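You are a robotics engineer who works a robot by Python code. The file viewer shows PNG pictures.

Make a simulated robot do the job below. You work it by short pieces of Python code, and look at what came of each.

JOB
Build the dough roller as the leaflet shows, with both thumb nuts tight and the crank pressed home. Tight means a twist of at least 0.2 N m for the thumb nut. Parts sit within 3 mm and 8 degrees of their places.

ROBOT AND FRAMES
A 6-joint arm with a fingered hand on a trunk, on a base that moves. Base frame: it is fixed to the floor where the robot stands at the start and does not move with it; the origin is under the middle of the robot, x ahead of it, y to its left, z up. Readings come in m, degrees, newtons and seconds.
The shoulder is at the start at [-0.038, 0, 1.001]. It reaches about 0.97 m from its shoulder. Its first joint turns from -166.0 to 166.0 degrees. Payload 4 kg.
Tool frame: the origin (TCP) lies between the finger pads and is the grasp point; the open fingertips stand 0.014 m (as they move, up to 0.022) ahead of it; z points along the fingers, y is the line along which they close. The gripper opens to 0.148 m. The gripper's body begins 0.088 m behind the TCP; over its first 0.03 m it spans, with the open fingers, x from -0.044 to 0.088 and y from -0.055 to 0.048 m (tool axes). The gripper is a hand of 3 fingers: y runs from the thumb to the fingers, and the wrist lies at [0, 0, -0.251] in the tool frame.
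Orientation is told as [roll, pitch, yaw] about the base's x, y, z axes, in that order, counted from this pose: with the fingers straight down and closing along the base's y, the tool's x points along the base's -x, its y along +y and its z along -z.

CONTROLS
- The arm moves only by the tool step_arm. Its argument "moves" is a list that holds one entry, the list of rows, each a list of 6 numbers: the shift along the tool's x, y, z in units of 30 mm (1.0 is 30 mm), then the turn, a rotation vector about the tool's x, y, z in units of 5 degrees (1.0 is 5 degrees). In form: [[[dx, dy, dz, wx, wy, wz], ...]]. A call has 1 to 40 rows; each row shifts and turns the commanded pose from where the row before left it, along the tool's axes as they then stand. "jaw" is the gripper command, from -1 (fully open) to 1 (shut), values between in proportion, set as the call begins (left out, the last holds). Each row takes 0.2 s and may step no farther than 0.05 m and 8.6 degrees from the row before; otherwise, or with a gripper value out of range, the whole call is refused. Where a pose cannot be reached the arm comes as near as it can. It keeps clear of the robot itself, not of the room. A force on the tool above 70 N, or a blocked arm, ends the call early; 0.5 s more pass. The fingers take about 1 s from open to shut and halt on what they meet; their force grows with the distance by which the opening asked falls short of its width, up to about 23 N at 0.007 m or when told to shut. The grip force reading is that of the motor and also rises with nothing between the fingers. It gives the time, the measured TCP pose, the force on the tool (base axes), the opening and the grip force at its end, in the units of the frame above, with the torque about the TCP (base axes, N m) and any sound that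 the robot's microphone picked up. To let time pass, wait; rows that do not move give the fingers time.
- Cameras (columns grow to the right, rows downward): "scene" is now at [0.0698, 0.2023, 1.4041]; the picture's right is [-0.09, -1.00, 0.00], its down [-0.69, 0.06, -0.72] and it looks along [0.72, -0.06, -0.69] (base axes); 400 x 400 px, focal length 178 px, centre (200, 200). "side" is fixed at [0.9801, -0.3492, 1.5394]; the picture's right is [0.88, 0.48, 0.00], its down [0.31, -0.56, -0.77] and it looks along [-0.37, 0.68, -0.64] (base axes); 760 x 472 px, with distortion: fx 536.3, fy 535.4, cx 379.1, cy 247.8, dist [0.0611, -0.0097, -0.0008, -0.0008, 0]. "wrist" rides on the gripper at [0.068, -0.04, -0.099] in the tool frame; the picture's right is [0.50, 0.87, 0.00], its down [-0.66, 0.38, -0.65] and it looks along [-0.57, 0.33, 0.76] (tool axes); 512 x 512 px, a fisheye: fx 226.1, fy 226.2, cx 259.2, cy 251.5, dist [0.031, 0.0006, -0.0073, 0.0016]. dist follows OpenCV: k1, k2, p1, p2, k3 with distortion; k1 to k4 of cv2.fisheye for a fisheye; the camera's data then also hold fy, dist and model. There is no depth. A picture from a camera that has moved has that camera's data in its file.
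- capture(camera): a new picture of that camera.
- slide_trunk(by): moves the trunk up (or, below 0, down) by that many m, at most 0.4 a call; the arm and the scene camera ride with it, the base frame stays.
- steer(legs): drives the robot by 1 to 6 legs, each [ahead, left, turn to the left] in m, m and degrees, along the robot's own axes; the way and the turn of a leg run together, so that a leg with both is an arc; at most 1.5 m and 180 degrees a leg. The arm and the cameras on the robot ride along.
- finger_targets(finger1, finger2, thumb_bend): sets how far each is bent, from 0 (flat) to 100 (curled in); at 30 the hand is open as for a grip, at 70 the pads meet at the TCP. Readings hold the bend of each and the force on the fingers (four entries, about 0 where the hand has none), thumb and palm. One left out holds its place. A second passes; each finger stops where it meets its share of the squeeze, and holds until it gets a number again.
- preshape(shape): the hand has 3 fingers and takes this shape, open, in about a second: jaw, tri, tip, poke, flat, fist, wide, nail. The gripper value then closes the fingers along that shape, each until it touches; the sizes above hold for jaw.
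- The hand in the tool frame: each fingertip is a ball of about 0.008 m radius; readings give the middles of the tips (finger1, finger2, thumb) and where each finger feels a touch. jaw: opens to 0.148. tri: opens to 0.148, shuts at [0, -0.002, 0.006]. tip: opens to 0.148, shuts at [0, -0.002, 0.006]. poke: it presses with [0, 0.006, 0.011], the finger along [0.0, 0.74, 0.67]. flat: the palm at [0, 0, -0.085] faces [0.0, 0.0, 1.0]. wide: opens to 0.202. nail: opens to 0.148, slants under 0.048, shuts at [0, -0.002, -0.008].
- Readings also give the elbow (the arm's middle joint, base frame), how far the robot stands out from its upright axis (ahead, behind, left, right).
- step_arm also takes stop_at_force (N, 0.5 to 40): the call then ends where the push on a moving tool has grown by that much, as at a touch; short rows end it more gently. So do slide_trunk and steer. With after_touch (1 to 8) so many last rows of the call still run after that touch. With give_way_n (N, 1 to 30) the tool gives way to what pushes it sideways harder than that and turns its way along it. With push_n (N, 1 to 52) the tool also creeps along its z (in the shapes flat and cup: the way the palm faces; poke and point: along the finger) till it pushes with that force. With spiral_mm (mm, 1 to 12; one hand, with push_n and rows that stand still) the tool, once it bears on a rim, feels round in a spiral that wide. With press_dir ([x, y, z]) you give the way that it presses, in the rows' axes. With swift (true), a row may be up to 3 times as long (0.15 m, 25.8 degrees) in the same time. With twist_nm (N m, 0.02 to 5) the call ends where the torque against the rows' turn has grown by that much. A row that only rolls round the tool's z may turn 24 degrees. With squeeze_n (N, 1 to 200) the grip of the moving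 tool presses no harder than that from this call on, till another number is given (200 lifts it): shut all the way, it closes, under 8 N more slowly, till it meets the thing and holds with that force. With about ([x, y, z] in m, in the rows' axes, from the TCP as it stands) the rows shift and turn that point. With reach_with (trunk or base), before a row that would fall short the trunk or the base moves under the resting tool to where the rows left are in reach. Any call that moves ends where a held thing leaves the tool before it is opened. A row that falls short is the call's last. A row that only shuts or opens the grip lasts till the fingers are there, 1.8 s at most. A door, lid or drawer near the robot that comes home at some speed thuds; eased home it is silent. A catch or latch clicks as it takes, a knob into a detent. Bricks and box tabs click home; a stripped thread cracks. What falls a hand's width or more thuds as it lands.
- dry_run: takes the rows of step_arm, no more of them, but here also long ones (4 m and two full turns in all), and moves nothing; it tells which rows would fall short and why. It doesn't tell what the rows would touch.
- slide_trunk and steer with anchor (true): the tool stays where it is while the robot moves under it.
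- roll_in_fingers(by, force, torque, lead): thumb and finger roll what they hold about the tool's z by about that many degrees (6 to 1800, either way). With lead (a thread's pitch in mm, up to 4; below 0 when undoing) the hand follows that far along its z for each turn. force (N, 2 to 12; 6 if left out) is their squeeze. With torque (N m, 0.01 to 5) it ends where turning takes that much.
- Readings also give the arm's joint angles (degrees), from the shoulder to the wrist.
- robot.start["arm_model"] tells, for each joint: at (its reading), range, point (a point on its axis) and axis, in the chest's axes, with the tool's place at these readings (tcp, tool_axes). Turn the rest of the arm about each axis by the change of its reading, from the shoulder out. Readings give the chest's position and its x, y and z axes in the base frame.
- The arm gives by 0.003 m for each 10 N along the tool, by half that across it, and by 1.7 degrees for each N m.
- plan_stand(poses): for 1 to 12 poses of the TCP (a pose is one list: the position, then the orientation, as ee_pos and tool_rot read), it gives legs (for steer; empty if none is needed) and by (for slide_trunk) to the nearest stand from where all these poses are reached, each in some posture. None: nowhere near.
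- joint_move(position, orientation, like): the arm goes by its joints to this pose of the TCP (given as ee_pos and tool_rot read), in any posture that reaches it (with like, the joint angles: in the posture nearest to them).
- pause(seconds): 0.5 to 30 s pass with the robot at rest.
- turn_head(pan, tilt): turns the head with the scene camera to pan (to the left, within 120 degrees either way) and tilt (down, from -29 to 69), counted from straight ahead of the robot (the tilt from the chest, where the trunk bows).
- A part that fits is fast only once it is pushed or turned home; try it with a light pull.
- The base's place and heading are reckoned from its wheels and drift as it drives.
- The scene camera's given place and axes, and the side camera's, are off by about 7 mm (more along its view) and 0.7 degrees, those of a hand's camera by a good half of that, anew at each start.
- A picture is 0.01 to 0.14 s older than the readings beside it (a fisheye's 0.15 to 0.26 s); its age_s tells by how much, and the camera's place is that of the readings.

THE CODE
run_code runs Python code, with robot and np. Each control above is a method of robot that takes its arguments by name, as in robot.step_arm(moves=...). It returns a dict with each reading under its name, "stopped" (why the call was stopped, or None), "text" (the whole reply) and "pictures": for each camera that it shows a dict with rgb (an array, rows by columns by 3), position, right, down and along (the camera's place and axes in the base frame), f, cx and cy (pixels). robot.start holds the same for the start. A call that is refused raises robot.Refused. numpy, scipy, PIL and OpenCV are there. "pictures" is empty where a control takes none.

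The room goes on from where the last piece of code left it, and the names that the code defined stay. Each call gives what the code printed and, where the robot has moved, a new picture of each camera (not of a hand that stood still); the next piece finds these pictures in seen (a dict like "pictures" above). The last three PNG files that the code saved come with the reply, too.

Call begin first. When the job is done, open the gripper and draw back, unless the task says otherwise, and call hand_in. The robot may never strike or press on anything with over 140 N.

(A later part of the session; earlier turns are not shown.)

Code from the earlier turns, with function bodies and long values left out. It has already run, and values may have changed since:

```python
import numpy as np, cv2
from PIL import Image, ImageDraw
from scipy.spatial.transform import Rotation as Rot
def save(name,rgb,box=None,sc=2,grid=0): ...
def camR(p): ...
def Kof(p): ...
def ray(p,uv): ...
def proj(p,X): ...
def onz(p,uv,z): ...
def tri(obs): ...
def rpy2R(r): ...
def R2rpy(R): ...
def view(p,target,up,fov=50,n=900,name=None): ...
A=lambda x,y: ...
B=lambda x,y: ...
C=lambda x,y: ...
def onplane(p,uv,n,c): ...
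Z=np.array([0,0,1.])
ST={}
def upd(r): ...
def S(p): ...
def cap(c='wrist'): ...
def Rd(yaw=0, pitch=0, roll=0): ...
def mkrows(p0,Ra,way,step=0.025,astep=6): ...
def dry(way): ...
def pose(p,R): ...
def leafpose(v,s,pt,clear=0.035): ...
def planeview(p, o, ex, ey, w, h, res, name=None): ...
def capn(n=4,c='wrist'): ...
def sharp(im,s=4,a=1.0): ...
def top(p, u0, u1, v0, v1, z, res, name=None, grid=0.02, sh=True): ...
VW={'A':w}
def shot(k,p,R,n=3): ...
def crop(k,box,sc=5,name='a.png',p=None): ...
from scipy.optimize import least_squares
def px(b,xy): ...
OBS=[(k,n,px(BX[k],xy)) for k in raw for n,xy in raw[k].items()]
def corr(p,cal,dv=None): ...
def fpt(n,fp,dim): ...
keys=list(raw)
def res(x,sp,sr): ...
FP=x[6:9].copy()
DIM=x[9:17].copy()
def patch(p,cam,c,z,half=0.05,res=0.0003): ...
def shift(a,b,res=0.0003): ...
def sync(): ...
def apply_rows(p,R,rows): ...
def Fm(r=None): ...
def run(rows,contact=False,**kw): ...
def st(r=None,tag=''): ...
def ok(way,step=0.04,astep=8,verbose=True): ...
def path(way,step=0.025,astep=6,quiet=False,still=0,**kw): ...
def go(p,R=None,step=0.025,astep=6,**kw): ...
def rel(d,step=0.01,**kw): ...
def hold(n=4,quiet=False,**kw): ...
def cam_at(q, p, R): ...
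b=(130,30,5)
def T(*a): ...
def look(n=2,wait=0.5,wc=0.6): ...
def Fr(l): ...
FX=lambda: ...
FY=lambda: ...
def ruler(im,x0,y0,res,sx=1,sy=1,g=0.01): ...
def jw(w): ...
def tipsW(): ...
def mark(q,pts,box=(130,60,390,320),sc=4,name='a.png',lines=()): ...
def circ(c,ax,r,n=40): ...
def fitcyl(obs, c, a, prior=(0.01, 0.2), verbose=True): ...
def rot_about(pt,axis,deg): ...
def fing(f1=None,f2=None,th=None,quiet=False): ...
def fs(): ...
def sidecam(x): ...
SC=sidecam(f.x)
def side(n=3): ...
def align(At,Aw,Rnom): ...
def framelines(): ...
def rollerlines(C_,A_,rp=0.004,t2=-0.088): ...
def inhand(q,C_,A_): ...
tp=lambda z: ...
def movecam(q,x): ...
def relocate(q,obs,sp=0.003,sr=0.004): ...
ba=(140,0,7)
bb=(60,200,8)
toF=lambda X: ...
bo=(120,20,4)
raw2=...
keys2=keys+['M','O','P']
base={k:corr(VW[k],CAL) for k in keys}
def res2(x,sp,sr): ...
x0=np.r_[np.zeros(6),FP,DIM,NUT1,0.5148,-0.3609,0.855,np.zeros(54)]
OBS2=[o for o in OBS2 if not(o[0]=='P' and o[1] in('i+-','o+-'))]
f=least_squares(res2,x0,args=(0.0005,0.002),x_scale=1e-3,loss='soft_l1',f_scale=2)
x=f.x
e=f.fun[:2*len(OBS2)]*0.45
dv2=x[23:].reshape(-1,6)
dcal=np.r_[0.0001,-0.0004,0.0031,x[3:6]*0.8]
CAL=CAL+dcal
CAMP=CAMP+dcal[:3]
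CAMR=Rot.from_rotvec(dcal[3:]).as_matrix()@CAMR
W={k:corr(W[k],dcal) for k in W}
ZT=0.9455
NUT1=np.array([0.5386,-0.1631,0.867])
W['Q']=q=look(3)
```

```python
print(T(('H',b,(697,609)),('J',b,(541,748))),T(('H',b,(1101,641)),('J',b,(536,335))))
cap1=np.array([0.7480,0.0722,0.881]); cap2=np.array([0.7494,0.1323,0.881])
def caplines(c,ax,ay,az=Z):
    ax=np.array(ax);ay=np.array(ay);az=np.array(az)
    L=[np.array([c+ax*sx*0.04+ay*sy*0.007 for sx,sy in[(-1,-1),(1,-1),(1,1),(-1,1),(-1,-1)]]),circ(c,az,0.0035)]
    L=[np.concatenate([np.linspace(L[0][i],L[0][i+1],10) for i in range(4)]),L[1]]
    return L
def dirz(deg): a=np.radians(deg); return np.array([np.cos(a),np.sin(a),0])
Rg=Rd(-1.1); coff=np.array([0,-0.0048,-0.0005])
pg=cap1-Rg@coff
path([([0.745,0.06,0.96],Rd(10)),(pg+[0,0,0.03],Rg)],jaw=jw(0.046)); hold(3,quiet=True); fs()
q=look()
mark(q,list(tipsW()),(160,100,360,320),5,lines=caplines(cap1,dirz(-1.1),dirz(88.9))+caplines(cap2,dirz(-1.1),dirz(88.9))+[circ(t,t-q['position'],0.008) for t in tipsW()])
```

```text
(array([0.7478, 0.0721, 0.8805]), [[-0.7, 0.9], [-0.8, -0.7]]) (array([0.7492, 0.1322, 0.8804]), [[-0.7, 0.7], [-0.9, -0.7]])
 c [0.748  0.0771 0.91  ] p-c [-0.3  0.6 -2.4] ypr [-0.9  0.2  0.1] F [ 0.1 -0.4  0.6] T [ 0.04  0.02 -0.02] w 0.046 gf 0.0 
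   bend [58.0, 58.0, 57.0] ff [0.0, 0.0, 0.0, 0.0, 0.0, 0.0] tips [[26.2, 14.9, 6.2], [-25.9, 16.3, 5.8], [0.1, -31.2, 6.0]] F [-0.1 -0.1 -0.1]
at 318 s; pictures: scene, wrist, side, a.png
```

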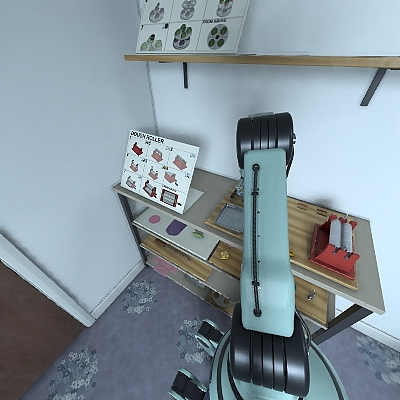

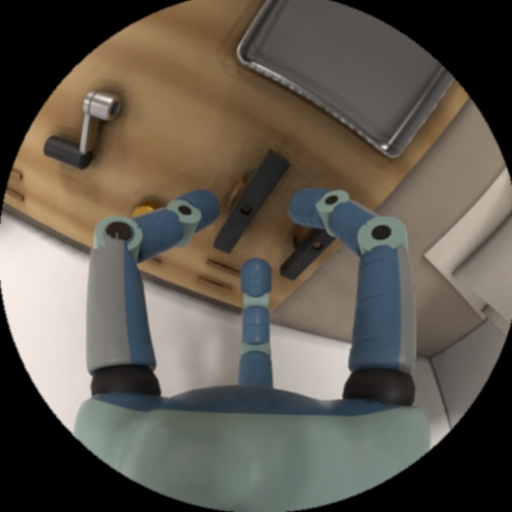

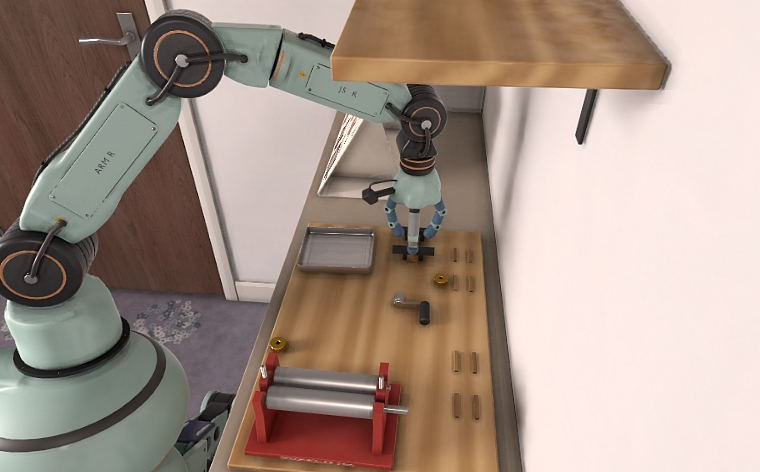

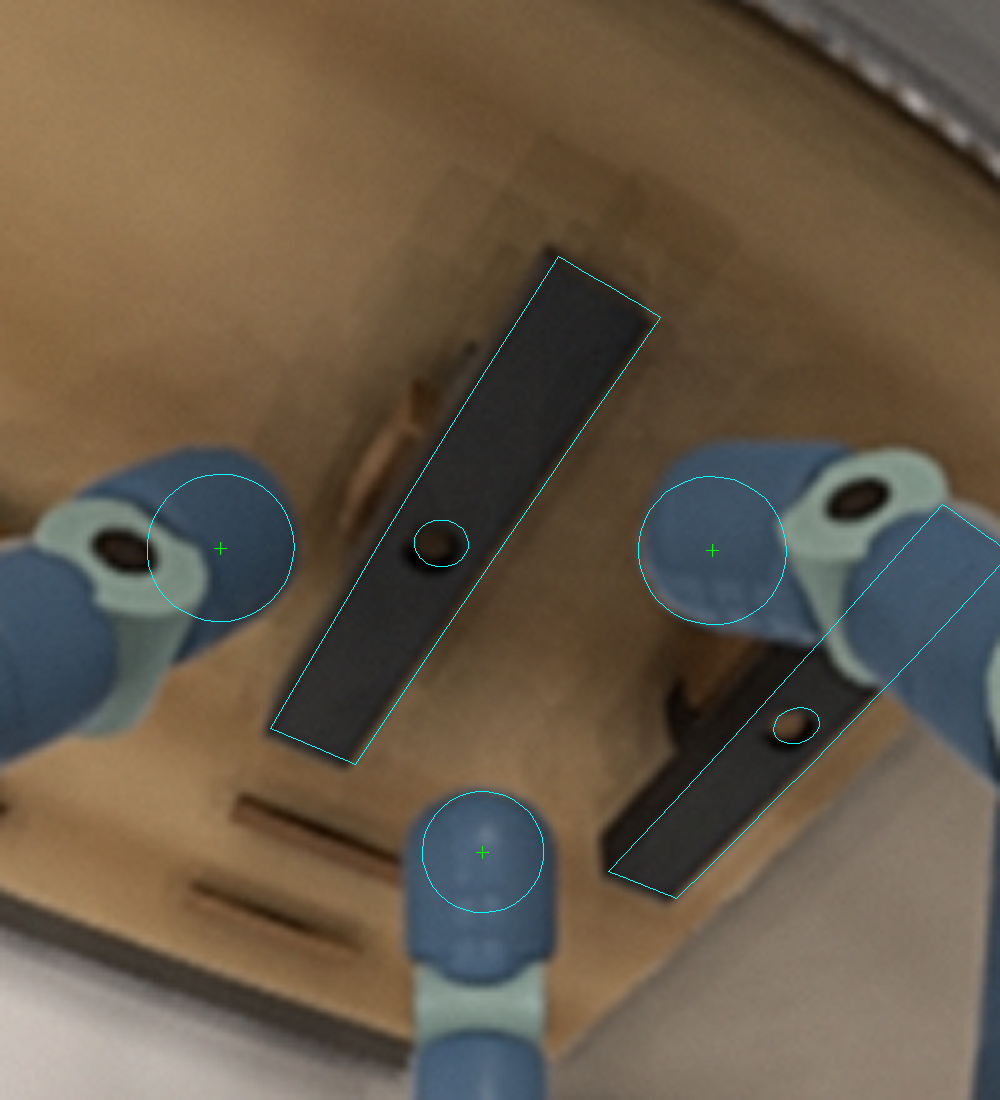

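```python
pg=np.array([0.7483,0.0714,0.8805])-Rg@coff
go(pg,Rg,step=0.004,stop_at_force=3)
for w_ in [0.034,0.027,0.022,0.017]:
    r=hold(6,jaw=jw(w_),squeeze_n=8,quiet=True); fs()
print(r.get('touch'))
q=look()
mark(q,[],(160,100,360,320),5,lines=caplines(cap1,dirz(-1.1),dirz(88.9)))
```

```text
c [0.7484 0.0763 0.88  ] p-c [ 0.2  0.4 -0.3] ypr [-0.8  0.1  0. ] F [-0.1 -0.5  0.5] T [0.   0.   0.01] w 0.046 gf 0.1 
   bend [61.0, 61.0, 60.0] ff [0.0, 0.0, 0.0, 0.0, 0.0, 0.0] tips [[22.1, 12.8, 6.0], [-20.4, 12.6, 5.8], [-0.2, -25.0, 5.9]] F [-0.1  0.   0.1]
   bend [62.0, 62.0, 63.0] ff [0.1, 0.0, 0.1, 0.0, 0.6, 0.0] tips [[19.2, 11.2, 6.0], [-18.6, 11.1, 6.6], [-0.2, -22.0, 5.5]] F [ 0.1 -0.   1.5]
   bend [66.0, 66.0, 63.0] ff [4.8, 4.6, 0.0, 0.1, 6.6, 0.0] tips [[14.1, 9.1, 4.9], [-15.1, 9.3, 4.0], [0.5, -19.9, 5.0]] F [ 0.2 -1.1  0.2]
   bend [66.0, 66.0, 63.0] ff [4.8, 4.8, 0.0, 0.1, 7.2, 0.0] tips [[14.4, 7.9, 4.7], [-15.1, 7.8, 4.3], [0.5, -19.9, 5.0]] F [ 0.  -1.2 -0.1]
[[0.0102, 0.0056, 0.0068], [-0.011, 0.0051, 0.0054], [0.0007, -0.0146, 0.0072]]
at 328 s; pictures: scene, wrist, side, a.png
```

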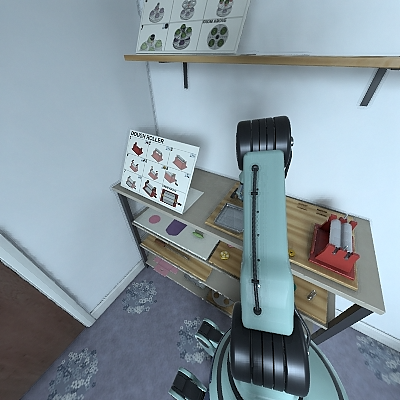

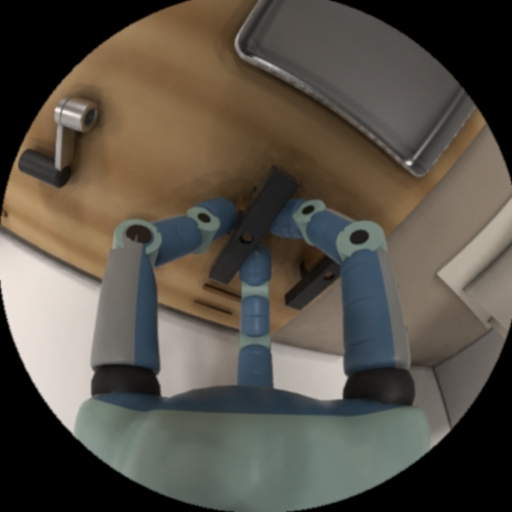

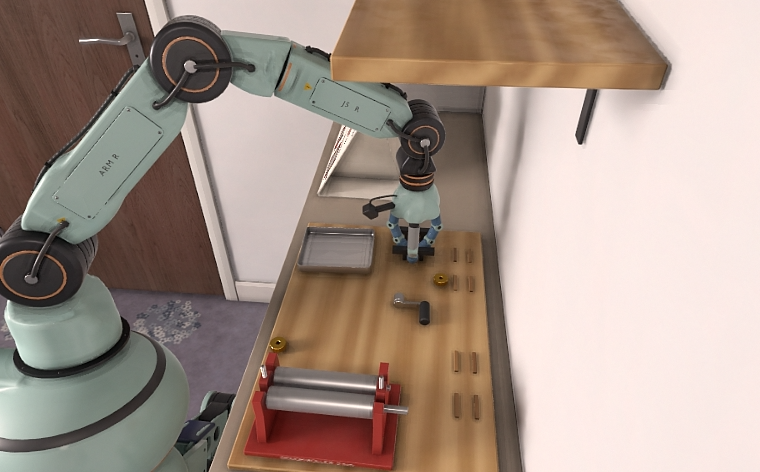

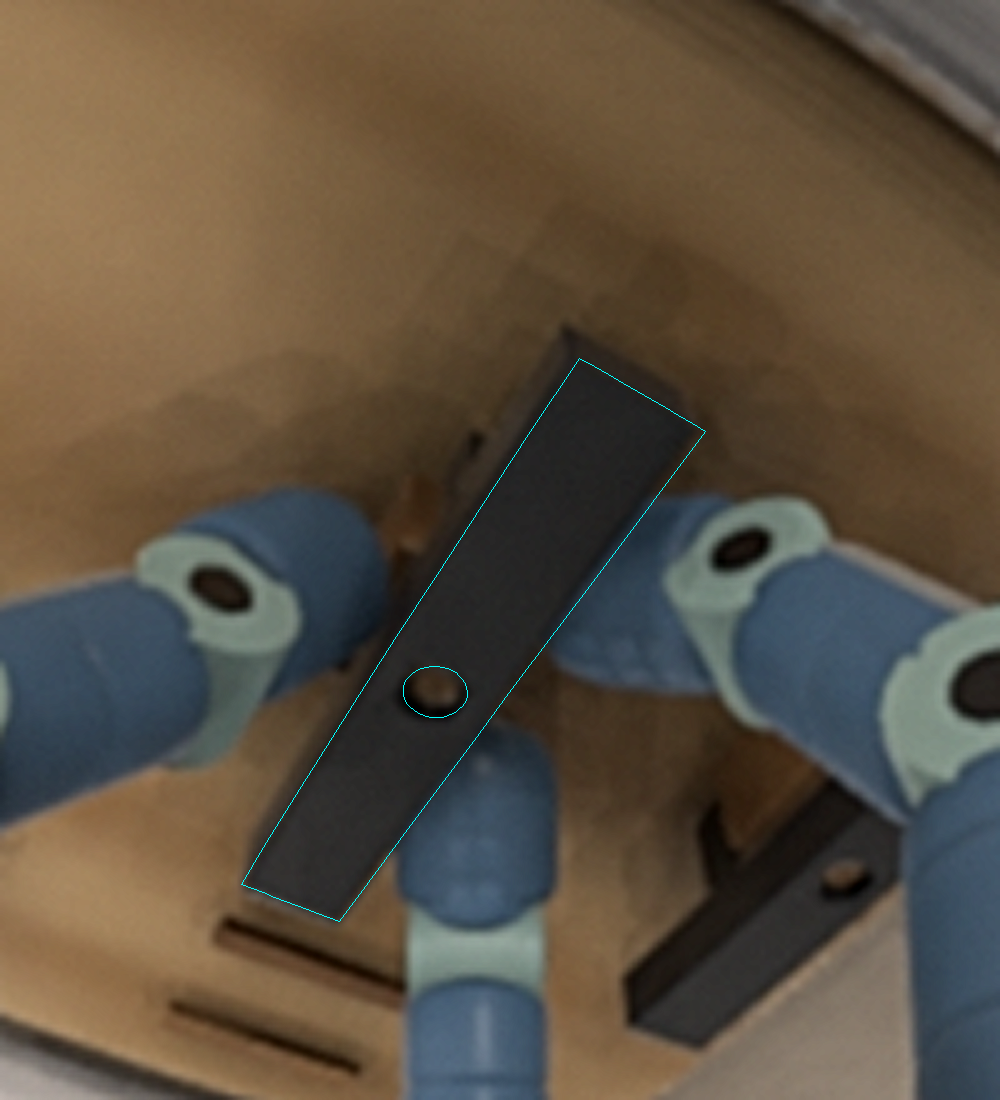

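```python
hold(6,jaw=jw(0.034),quiet=True)
rel([0,-0.0005,0.0035])
for w_ in [0.027,0.022,0.018,0.013]:
    r=hold(6,jaw=jw(w_),squeeze_n=8,quiet=True); fs(); print(r.get('touch'))
q=look()
mark(q,[],(160,100,360,320),5,lines=caplines(cap1,dirz(-1.1),dirz(88.9)))
```

```text
c [0.7471 0.0764 0.8819] p-c [ 0.1  0.2 -0.8] ypr [-0.8  0.  -0. ] F [-0.  -0.1  0.3] T [-0.01  0.01  0.  ] w 0.0349 gf 0.0 
   bend [63.0, 63.0, 63.0] ff [0.1, 0.1, 0.0, 0.1, 0.2, 0.0] tips [[18.6, 11.1, 6.2], [-18.3, 10.3, 6.3], [-1.0, -20.8, 6.0]] F [-0.3 -0.  -0.1]
None
   bend [66.0, 67.0, 64.0] ff [0.6, 1.8, 0.0, 0.0, 2.0, 0.1] tips [[13.3, 9.4, 5.6], [-11.8, 8.8, 3.8], [0.5, -18.5, 5.5]] F [0.3 0.  1.1]
[[0.013, 0.0026, 0.0055], [-0.0108, 0.0045, 0.0086], [-0.0007, -0.0129, 0.0078]]
   bend [68.0, 68.0, 65.0] ff [2.6, 3.3, 0.0, 0.1, 5.0, 0.0] tips [[11.2, 8.5, 4.2], [-10.1, 8.3, 4.1], [0.0, -17.3, 5.9]] F [ 0.3 -0.2  2.3]
[[0.01, 0.0033, 0.0055], [-0.0113, 0.0032, 0.0085], [0.0004, -0.0132, 0.0071]]
   bend [68.0, 68.0, 65.0] ff [5.6, 7.3, 0.0, 0.1, 8.6, 0.0] tips [[11.2, 8.5, 4.2], [-10.1, 8.3, 4.1], [-0.3, -17.1, 6.4]] F [0.7 0.3 3.2]
[[0.0098, 0.0035, 0.0081], [-0.0103, 0.004, 0.0089], [0.0009, -0.0118, 0.0067]]
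at 338 s; pictures: scene, wrist, side, a.png
```

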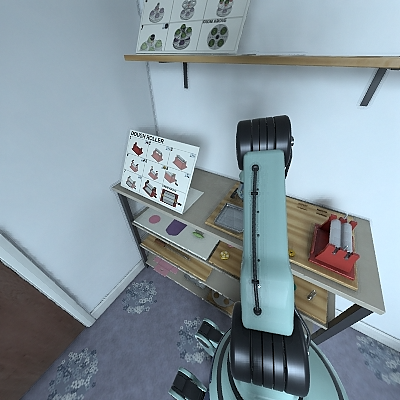

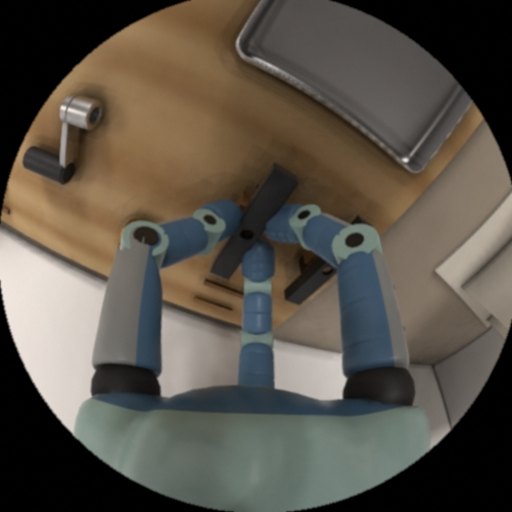

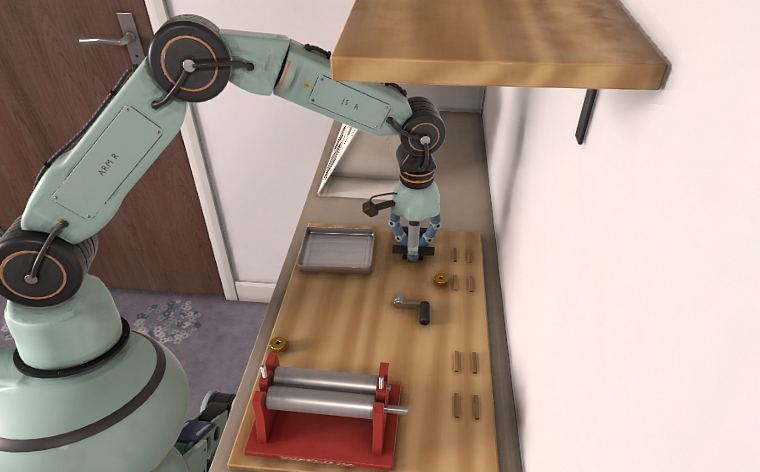

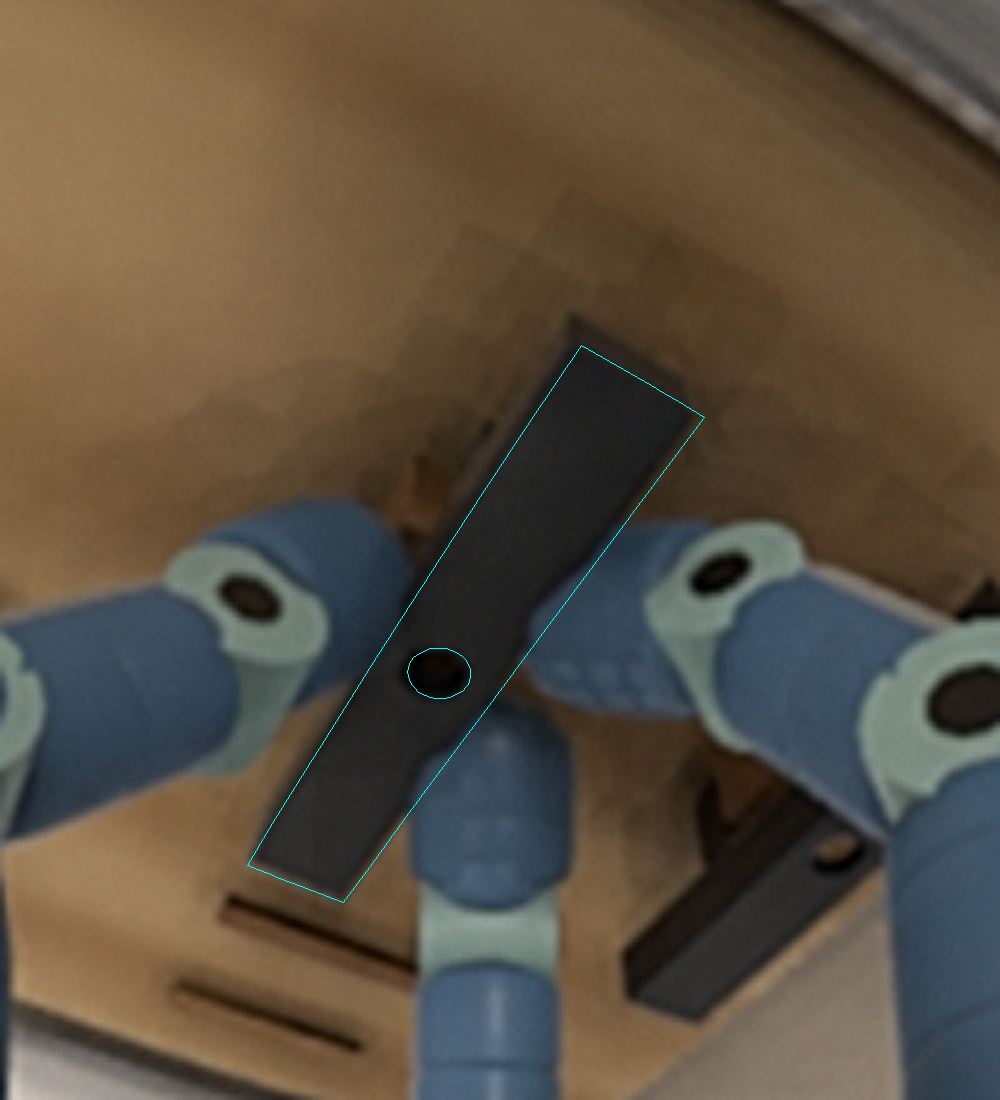

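```python
rel([0,0,0.004],step=0.001,contact=True); hold(3); fs()
rel([0,0,0.024],step=0.003,contact=True); hold(3); fs()
q=look(); sq2=side()
mark(q,[],(160,100,360,320),5,lines=caplines(cap1+[0,0,0.028],dirz(-1.1),dirz(88.9)))
mark(sq2,[],(370,200,470,290),8,'b.png',lines=caplines(cap1+[0,0,0.028],dirz(-1.1),dirz(88.9)))
```

```text
c [0.7471 0.0764 0.8859] p-c [0.6 0.3 0.9] ypr [-0.8  0.  -0. ] F [ 0.3 -0.6 -0.4] T [ 0.04 -0.01 -0.01] w 0.0166 gf 8.2 
    {'touch': [[0.006, 0.0027, 0.0035], [-0.0067, 0.0027, 0.0031], [-0.0002, -0.0116, 0.0049]]}
hold c [0.7471 0.0764 0.8859] p-c [0.7 0.4 0.9] ypr [-0.8  0.  -0. ] F [-0.3 -0.4 -0.2] T [-0.05  0.01 -0.02] w 0.0162 gf 8.2 
    {'touch': [[0.0059, 0.0032, 0.003], [-0.0059, 0.0028, 0.0026], [0.0001, -0.0114, 0.0053]]}
   bend [70.0, 70.0, 65.0] ff [3.8, 4.1, 0.0, 0.1, 7.1, 0.0] tips [[7.3, 7.4, 2.1], [-6.6, 7.2, 2.8], [-0.3, -17.1, 6.4]] F [-0.3 -0.4 -0.2]
 c [0.7471 0.0764 0.9099] p-c [ 1.1 -0.4  0.4] ypr [-0.8  0.  -0. ] F [ 0.9  0.9 -0.5] T [ 0.01 -0.01  0.01] w 0.0162 gf 8.4 
    {'touch': [[0.0061, 0.0036, 0.0022], [-0.0063, 0.0032, 0.0027], [-0.0007, -0.0105, 0.0052]]}
hold c [0.7471 0.0764 0.9099] p-c [ 1.2 -0.5  0.3] ypr [-0.8  0.  -0. ] F [-0.3 -0.2 -0.1] T [-0.01 -0.02 -0.01] w 0.0162 gf 7.9 
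    {'touch': [[0.0056, 0.0031, 0.0034], [-0.0052, 0.003, 0.0034], [0.0005, -0.0109, 0.0054]]}
   bend [70.0, 70.0, 65.0] ff [3.9, 4.2, 0.1, 0.0, 6.8, 0.0] tips [[7.3, 7.4, 2.1], [-6.6, 7.2, 2.8], [-0.3, -17.1, 6.4]] F [-0.3 -0.2 -0.1]
at 343 s; pictures: scene, wrist, side, a.png, b.png
```

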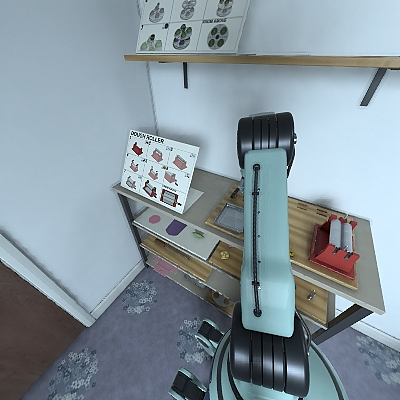

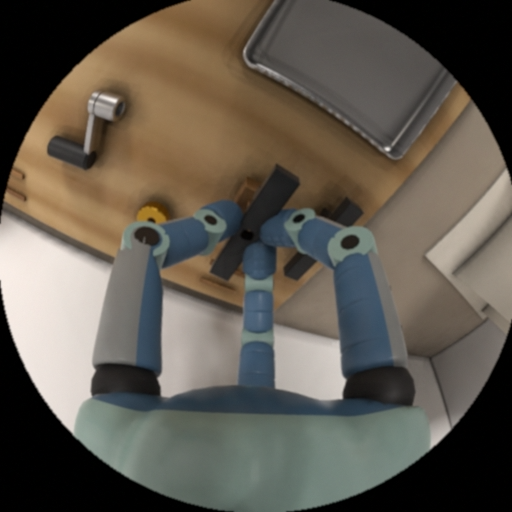

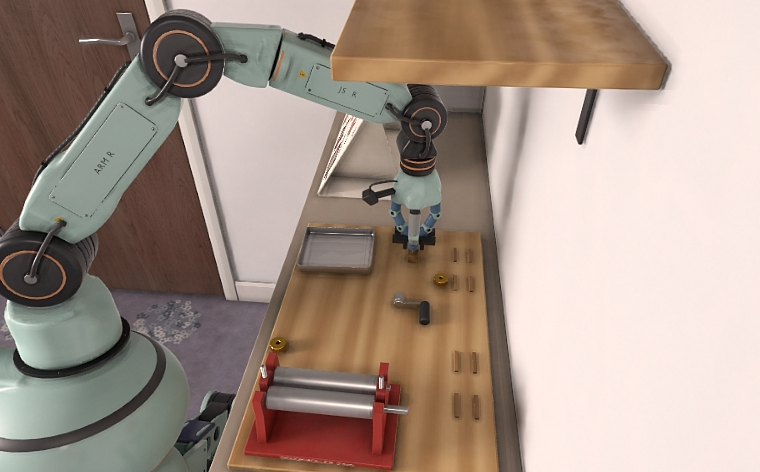

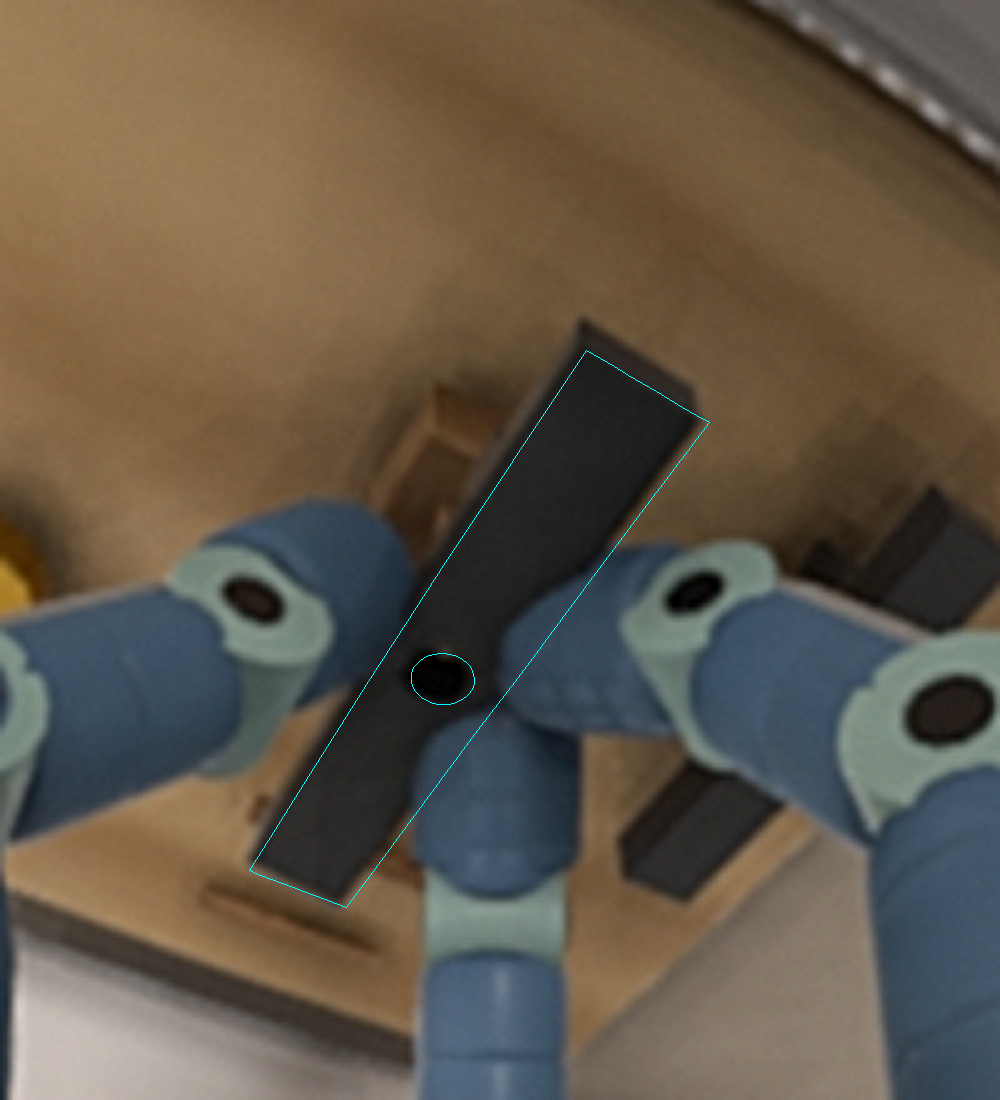

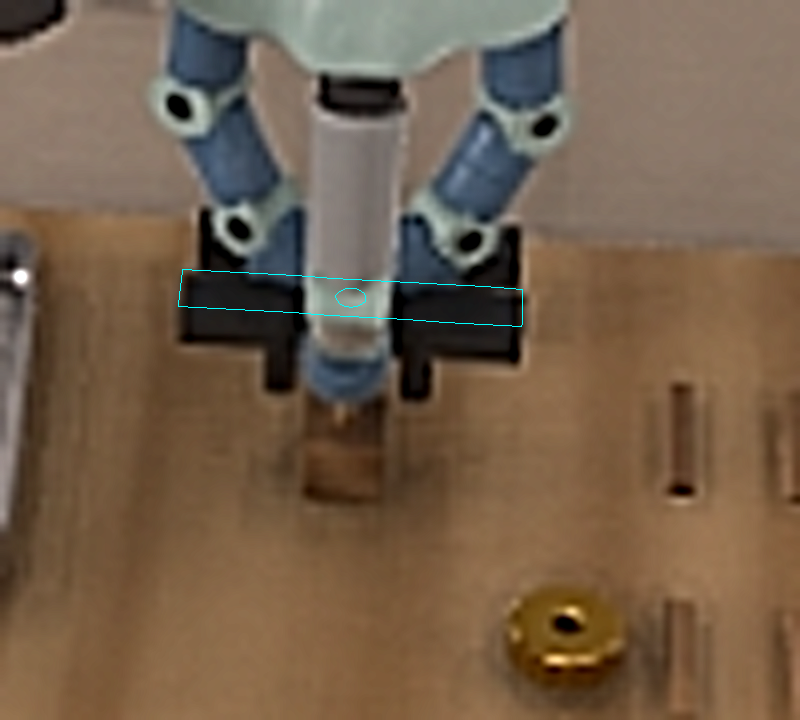

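```python
Rn=Rd(-92.1); studF=Fr([0.078,0,0.9663]); studN=Fr([-0.078,0,0.9663])
path([(ST['cp']+[0,0,0.04],None),([0.72,-0.10,1.0],Rd(-60)),(studF-Rn@coff+[0,0,0.035],Rn)],step=0.02,astep=5); fs()
q=look(3); sq2=side()
crop(None,(190,150,320,300),8,'a.png',q); crop(None,(340,320,430,420),10,'b.png',sq2);
```

```text
c [ 0.7199 -0.2911  1.001 ] p-c [ 1.3 -0.7  0.4] ypr [-91.9   0.2  -0.2] F [-1.2  0.3  0.1] T [ 0.01 -0.03  0.01] w 0.0162 gf 7.5 
    {'touch': [[0.0063, 0.0023, 0.0032], [-0.0058, 0.003, 0.0025], [-0.0005, -0.0104, 0.0058]]}
   bend [70.0, 70.0, 65.0] ff [4.0, 4.2, 0.0, 0.0, 7.0, 0.1] tips [[7.3, 7.4, 2.1], [-6.6, 7.2, 2.8], [-0.3, -17.1, 6.4]] F [-1.2  0.3  0.1]
at 349 s; pictures: scene, wrist, side, a.png, b.png
```

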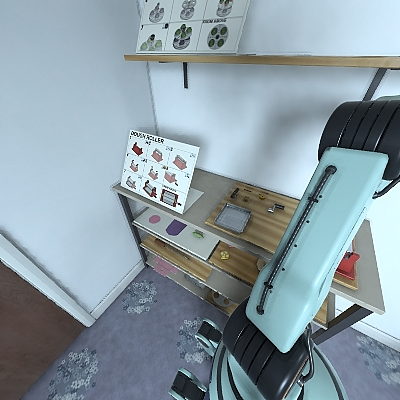

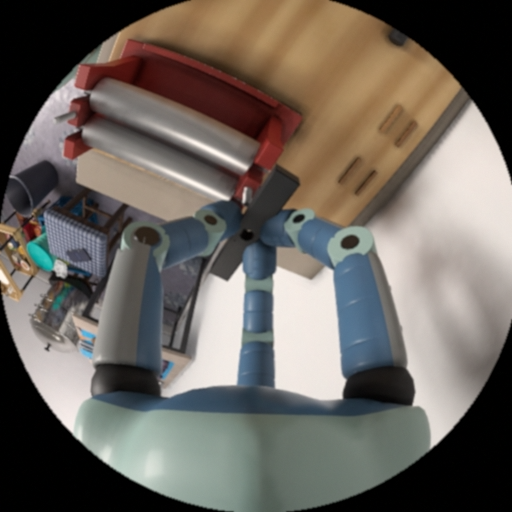

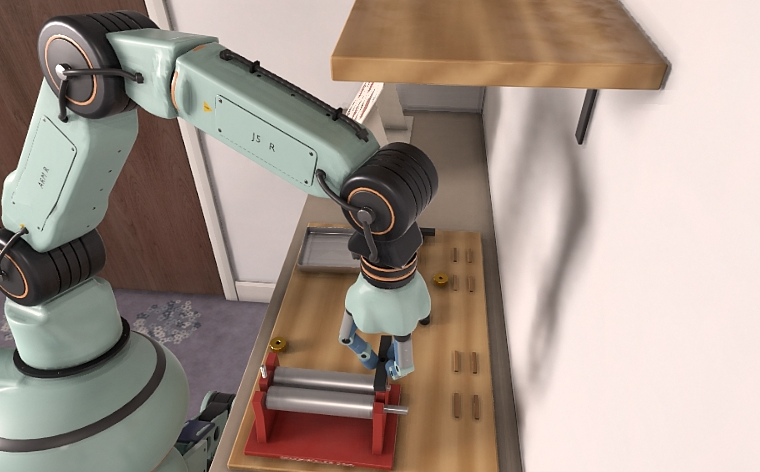

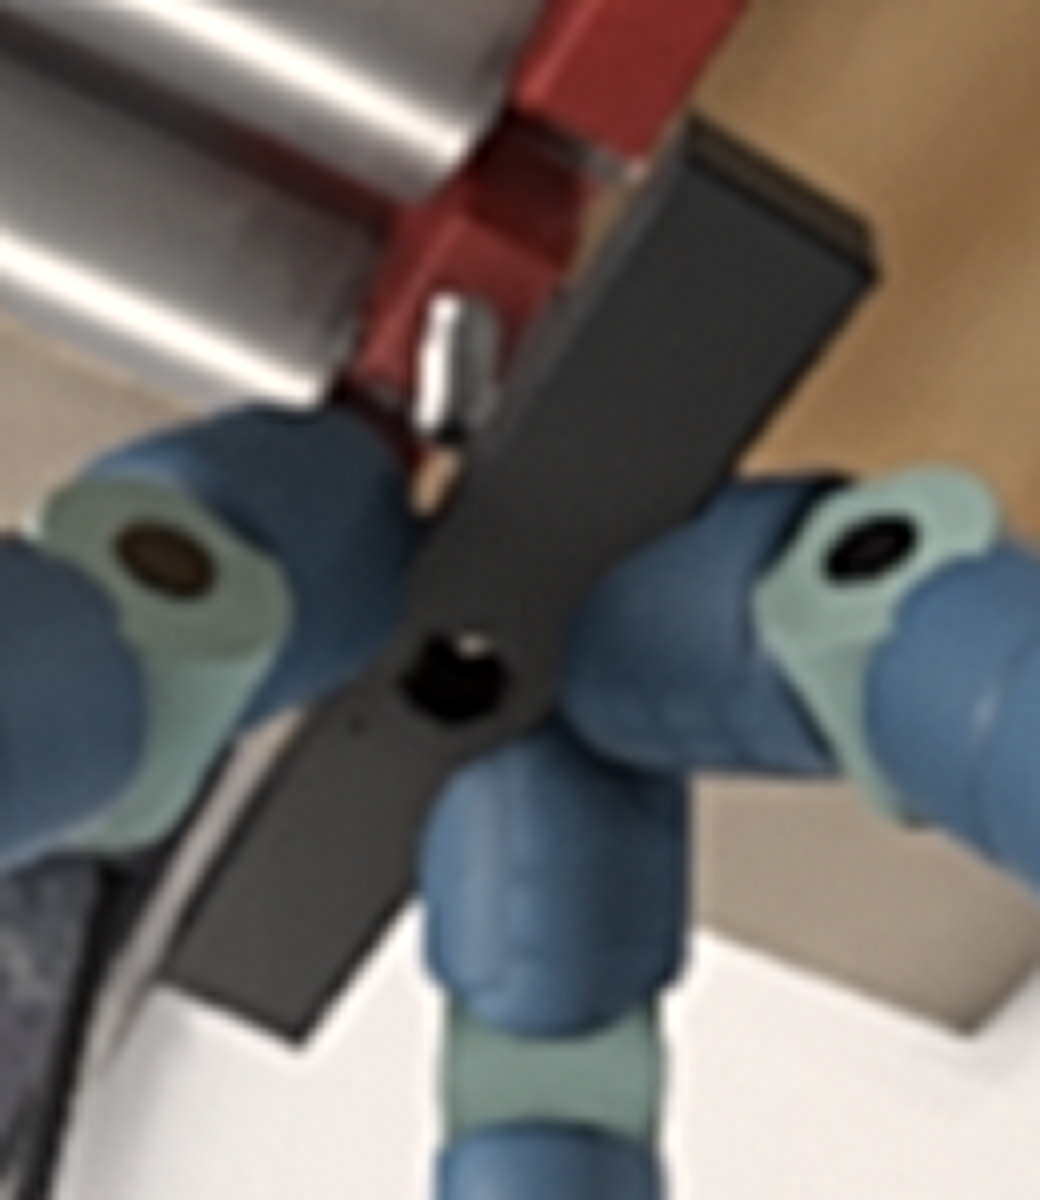

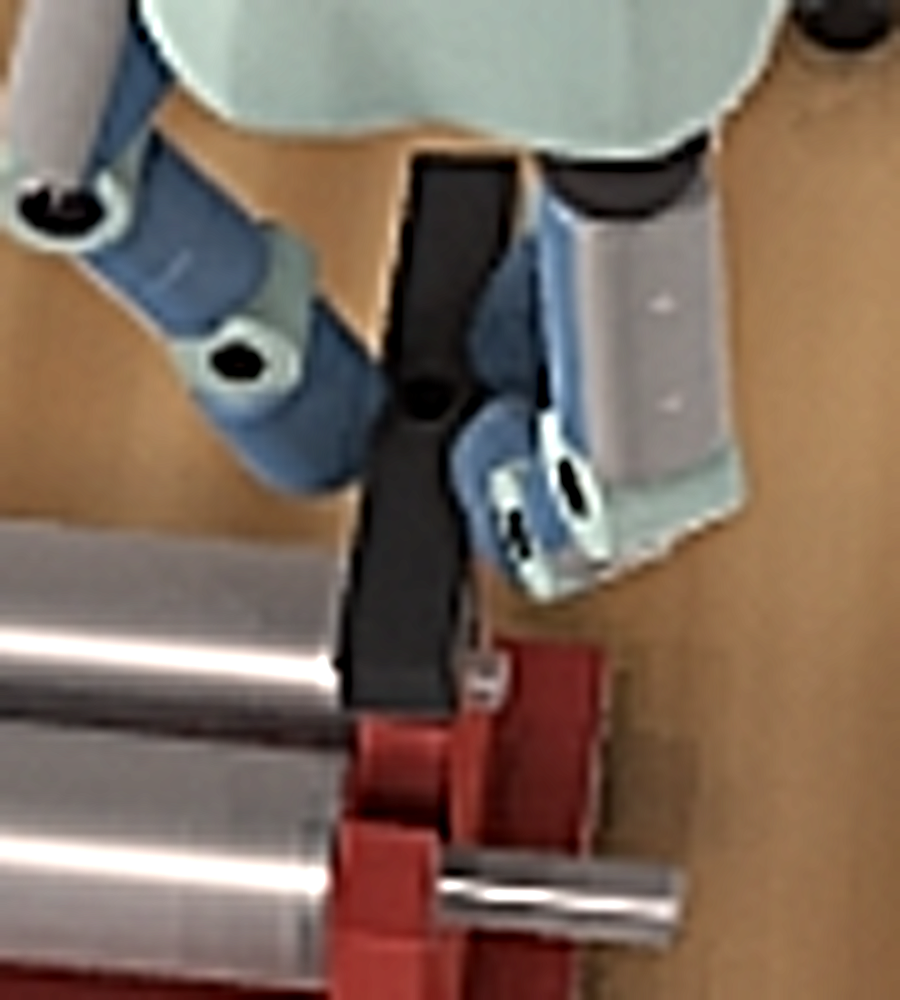

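```python
def fitrigid(obs,p0,Rz,sp=0.01,sr=0.15,verbose=True):
    def un(x): return p0+x[:3],Rot.from_rotvec(x[3:]).as_matrix()@Rz
    def f(x):
        p_,R_=un(x); return np.r_[np.ravel([(proj(q,p_+R_@np.array(l))-uv)/0.4 for q,l,uv in obs]),x[:3]/sp,x[3:]/sr]
    s_=least_squares(f,np.zeros(6),x_scale=[1e-3]*3+[1e-2]*3); p_,R_=un(s_.x); sd_=np.sqrt(np.diag(np.linalg.inv(s_.jac.T@s_.jac)))
    if verbose: print('p',p_,'rot',np.round(np.degrees(s_.x[3:]),1),'sd',np.round(sd_[:3]*1000,1),np.round(np.degrees(sd_[3:]),1),'\nres',np.round(s_.fun[:-6]*0.4,1).reshape(-1,2).tolist())
    return p_,R_
def capobs(q,bx,d,hl=0.0398,hw=0.0068,th=0.0095):
    o=[]
    for k,t in d.items():
        l=(0,0,0) if k=='h' else ({'+':hl,'-':-hl}[k[1]],{'+':hw,'-':-hw}[k[2]],th if k[0]=='b' else 0)
        o.append((q,l,px(bx,t)))
    return o
ow=capobs(q,(190,150,8),{'t+-':(688,160),'t++':(878,272),'b+-':(692,112),'b++':(865,215),'t--':(160,982),'t-+':(300,1052),'h':(455,680)})
os_=capobs(sq2,(340,320,10),{'t+-':(412,155),'t++':(517,157),'b--':(343,710),'b-+':(455,717),'h':(428,400)})
for o in(ow,ow+os_):
    p_,R_=fitrigid(o,q['tcp']+q['Rt']@coff,q['Rt']); print('in hand',q['Rt'].T@(p_-q['tcp']),np.degrees(Rot.from_matrix(q['Rt'].T@R_).as_rotvec()))
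print(toF(p_))
```

```text
p [ 0.7162 -0.2917  0.9999] rot [-0.5 -4.4 -0.3] sd [0.2 0.3 0.6] [0.6 1.  0.2] 
res [[-0.0, -0.5], [0.1, 0.2], [-0.5, -0.2], [0.0, 0.7], [-0.6, 0.1], [0.4, -0.3], [0.5, 0.0]]
in hand [-0.0008 -0.0045  0.0015] [-4.4315 -0.3515  0.353 ]
p [ 0.7159 -0.2911  1.0014] rot [ 0.5 -4.4 -0.1] sd [0.1 0.1 0.2] [0.3 0.8 0.1] 
res [[-0.1, -0.6], [0.6, 0.3], [-0.5, -0.7], [0.6, 0.4], [-0.6, 0.3], [0.5, -0.0], [0.4, 0.5], [-0.4, -0.0], [-0.6, 0.2], [-0.3, 0.7], [-0.3, 0.6], [-0.2, 0.3]]
in hand [-0.0001 -0.0049  0.0001] [-4.3612  0.6153  0.0594]
[ 0.0795 -0.0004  1.0014]
at 349 s; pictures: none, as the robot has not moved
```

```python
Ct=np.array([-0.0003,-0.0047,0.0005]); Rh=Rot.from_rotvec(np.radians([-4.4,0.4,0.1])).as_matrix()
Rp=Rn@Rh.T
tp=lambda z:Fr([0.078,0,z])-Rp@Ct
go(tp(0.995),Rp,astep=1.5,quiet=True); go(tp(0.9795),Rp,step=0.003,stop_at_force=2.5)
q=look(3); sq2=side()
def capL(p_,R_):
    L=caplines(p_,R_[:,0],R_[:,1],R_[:,2])+caplines(p_+R_[:,2]*0.0095,R_[:,0],R_[:,1],R_[:,2])
    return L
def studL(sx): return [circ(Fr([sx*0.078,0,z]),Z,0.003) for z in(ZT,0.9663)]
Ln_=framelines()+studL(1)+capL(q['tcp']+q['Rt']@Ct,q['Rt']@Rh)
mark(q,[],(170,110,320,300),6,'a.png',Ln_); mark(sq2,[],(340,330,430,430),10,'b.png',Ln_)
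```

```text
c [ 0.7193 -0.2905  0.9798] p-c [0.6 0.  0.6] ypr [-91.9   4.4  -0.4] F [-0.4  0.1  0. ] T [0.   0.01 0.03] w 0.0166 gf 8.5 
    {'touch': [[0.006, 0.0027, 0.0031], [-0.006, 0.0025, 0.0023], [0.0005, -0.0111, 0.0056]]}
at 352 s; pictures: scene, wrist, side, a.png, b.png
```

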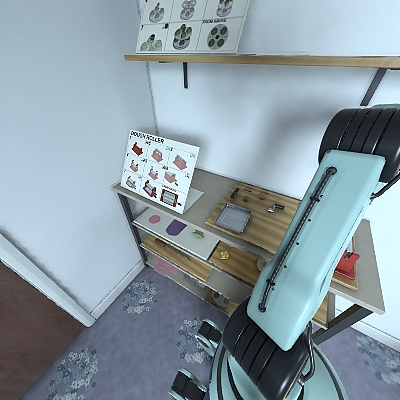

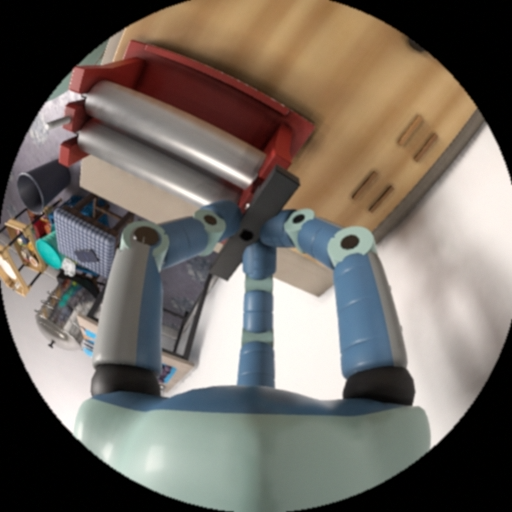

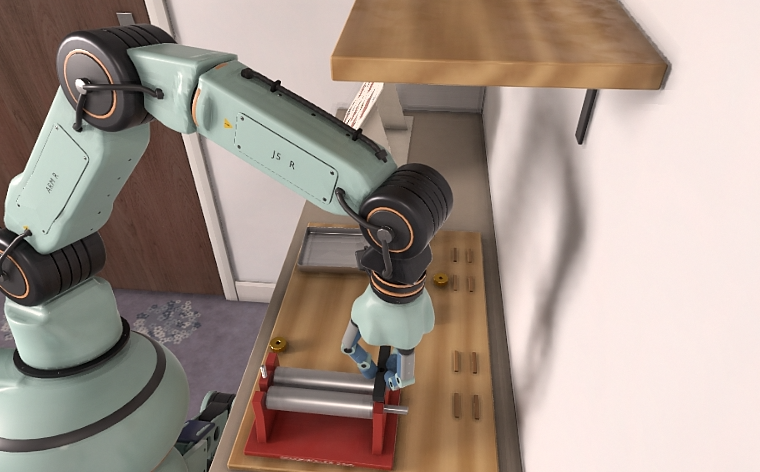

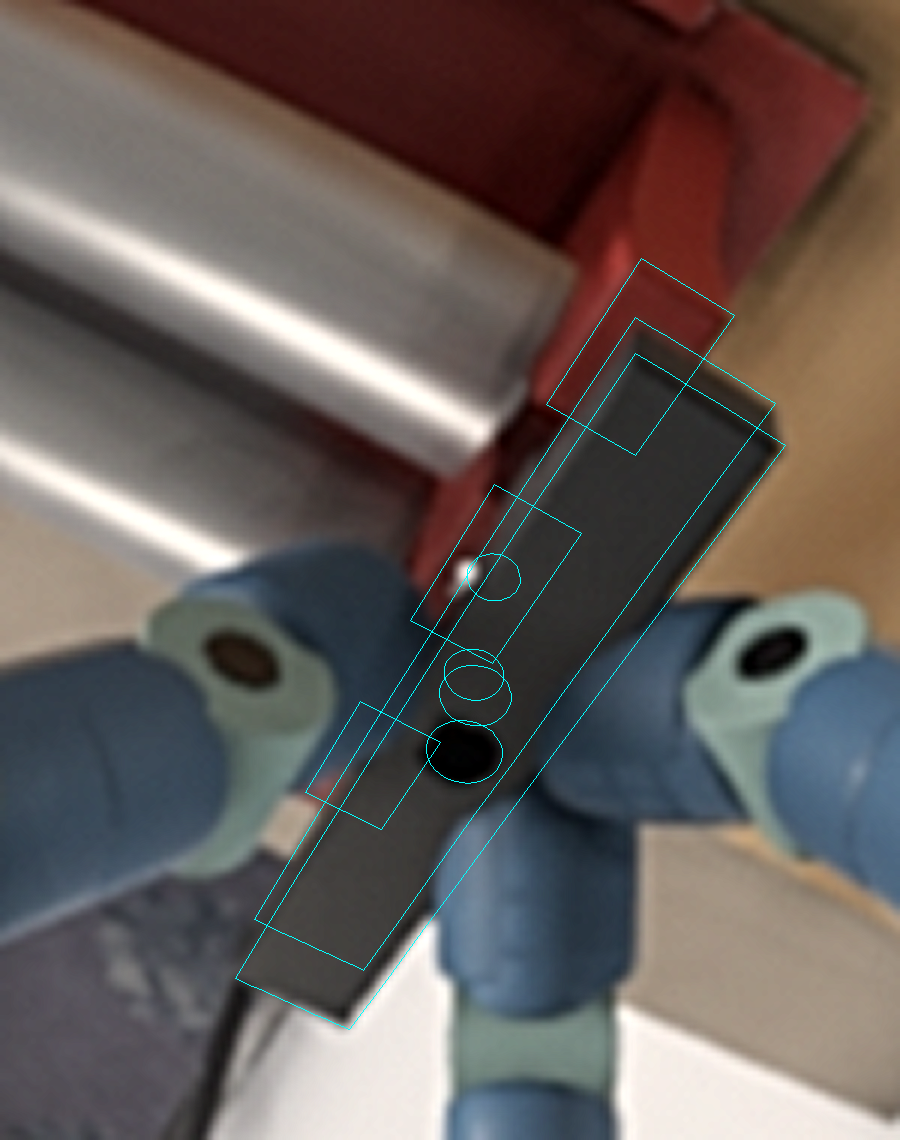

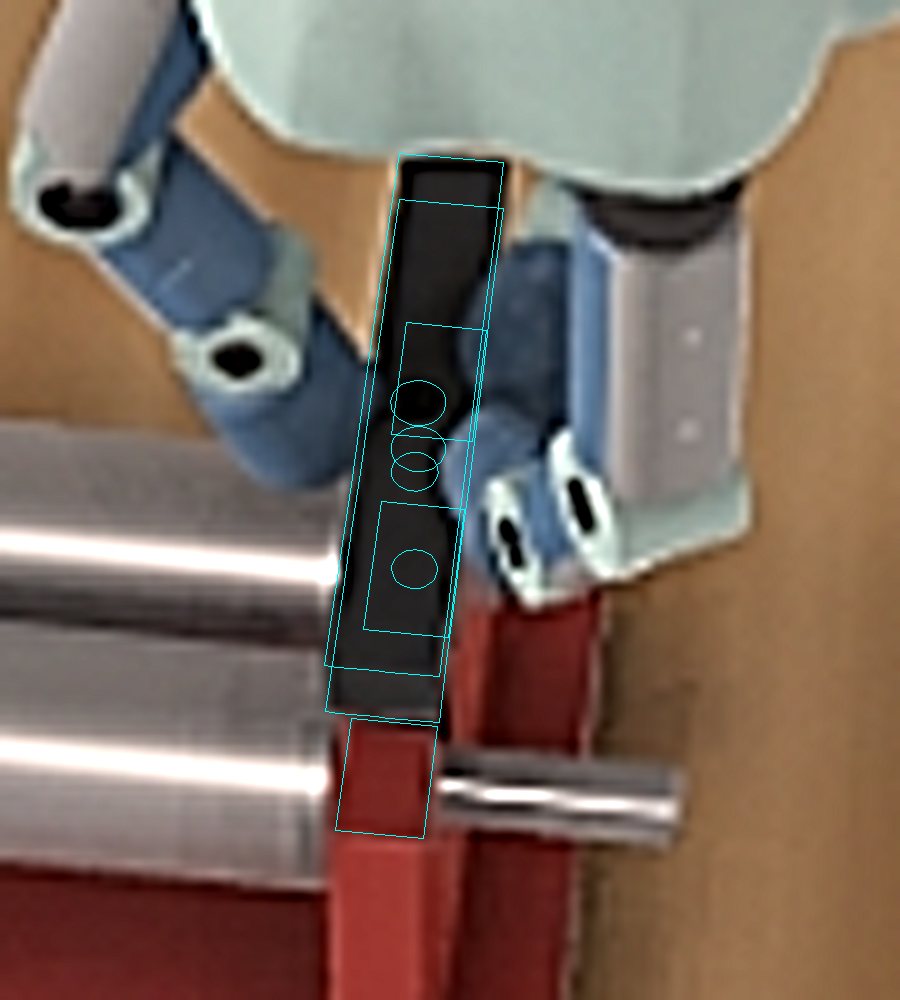

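```python
d_=-FX()*0.0008
r=go(tp(0.966)+d_,Rp,step=0.001,stop_at_force=2.5,contact=True); hold(4); print(toF(ST['p']+ST['R']@Ct))
if not r['stopped']:
    r=go(tp(0.952)+d_,Rp,step=0.001,stop_at_force=2.5,contact=True); hold(4); print(toF(ST['p']+ST['R']@Ct))
fs()
q=look(3); sq2=side()
Ln_=framelines()+capL(Fr([0.078,0,0.955]),Rn)[:2]
mark(q,[],(170,110,320,300),6,'a.png',Ln_); mark(sq2,[],(340,340,430,440),10,'b.png',Ln_)
```

```text
c [ 0.7205 -0.2914  0.976 ] p-c [0. 0. 0.] ypr [-91.9   4.4  -0.4] F [-0.4  0.2 -0.4] T [0.01 0.03 0.  ] w 0.0174 gf 7.8 STOP stopped in row 6: the force on the tool changed by as much as was aske
    {'touch': [[0.0063, 0.0028, 0.0031], [-0.0052, 0.0028, 0.0036], [0.0001, -0.0119, 0.0044]]}
hold c [ 0.7205 -0.2914  0.976 ] p-c [0. 0. 0.] ypr [-91.9   4.4  -0.4] F [-0.9  0.1 -0.5] T [ 0.01 -0.03  0.03] w 0.0174 gf 7.9 
    {'touch': [[0.006, 0.0029, 0.0032], [-0.0053, 0.0024, 0.0034], [-0.0003, -0.0121, 0.0048]]}
[ 0.0794 -0.0008  0.9759]
   bend [71.0, 71.0, 65.0] ff [4.3, 4.2, 0.0, 0.1, 7.3, 0.1] tips [[6.4, 6.4, 1.7], [-6.6, 7.2, 2.8], [-0.3, -17.1, 6.4]] F [-0.9  0.1 -0.5]
at 355 s; pictures: scene, wrist, side, a.png, b.png
```

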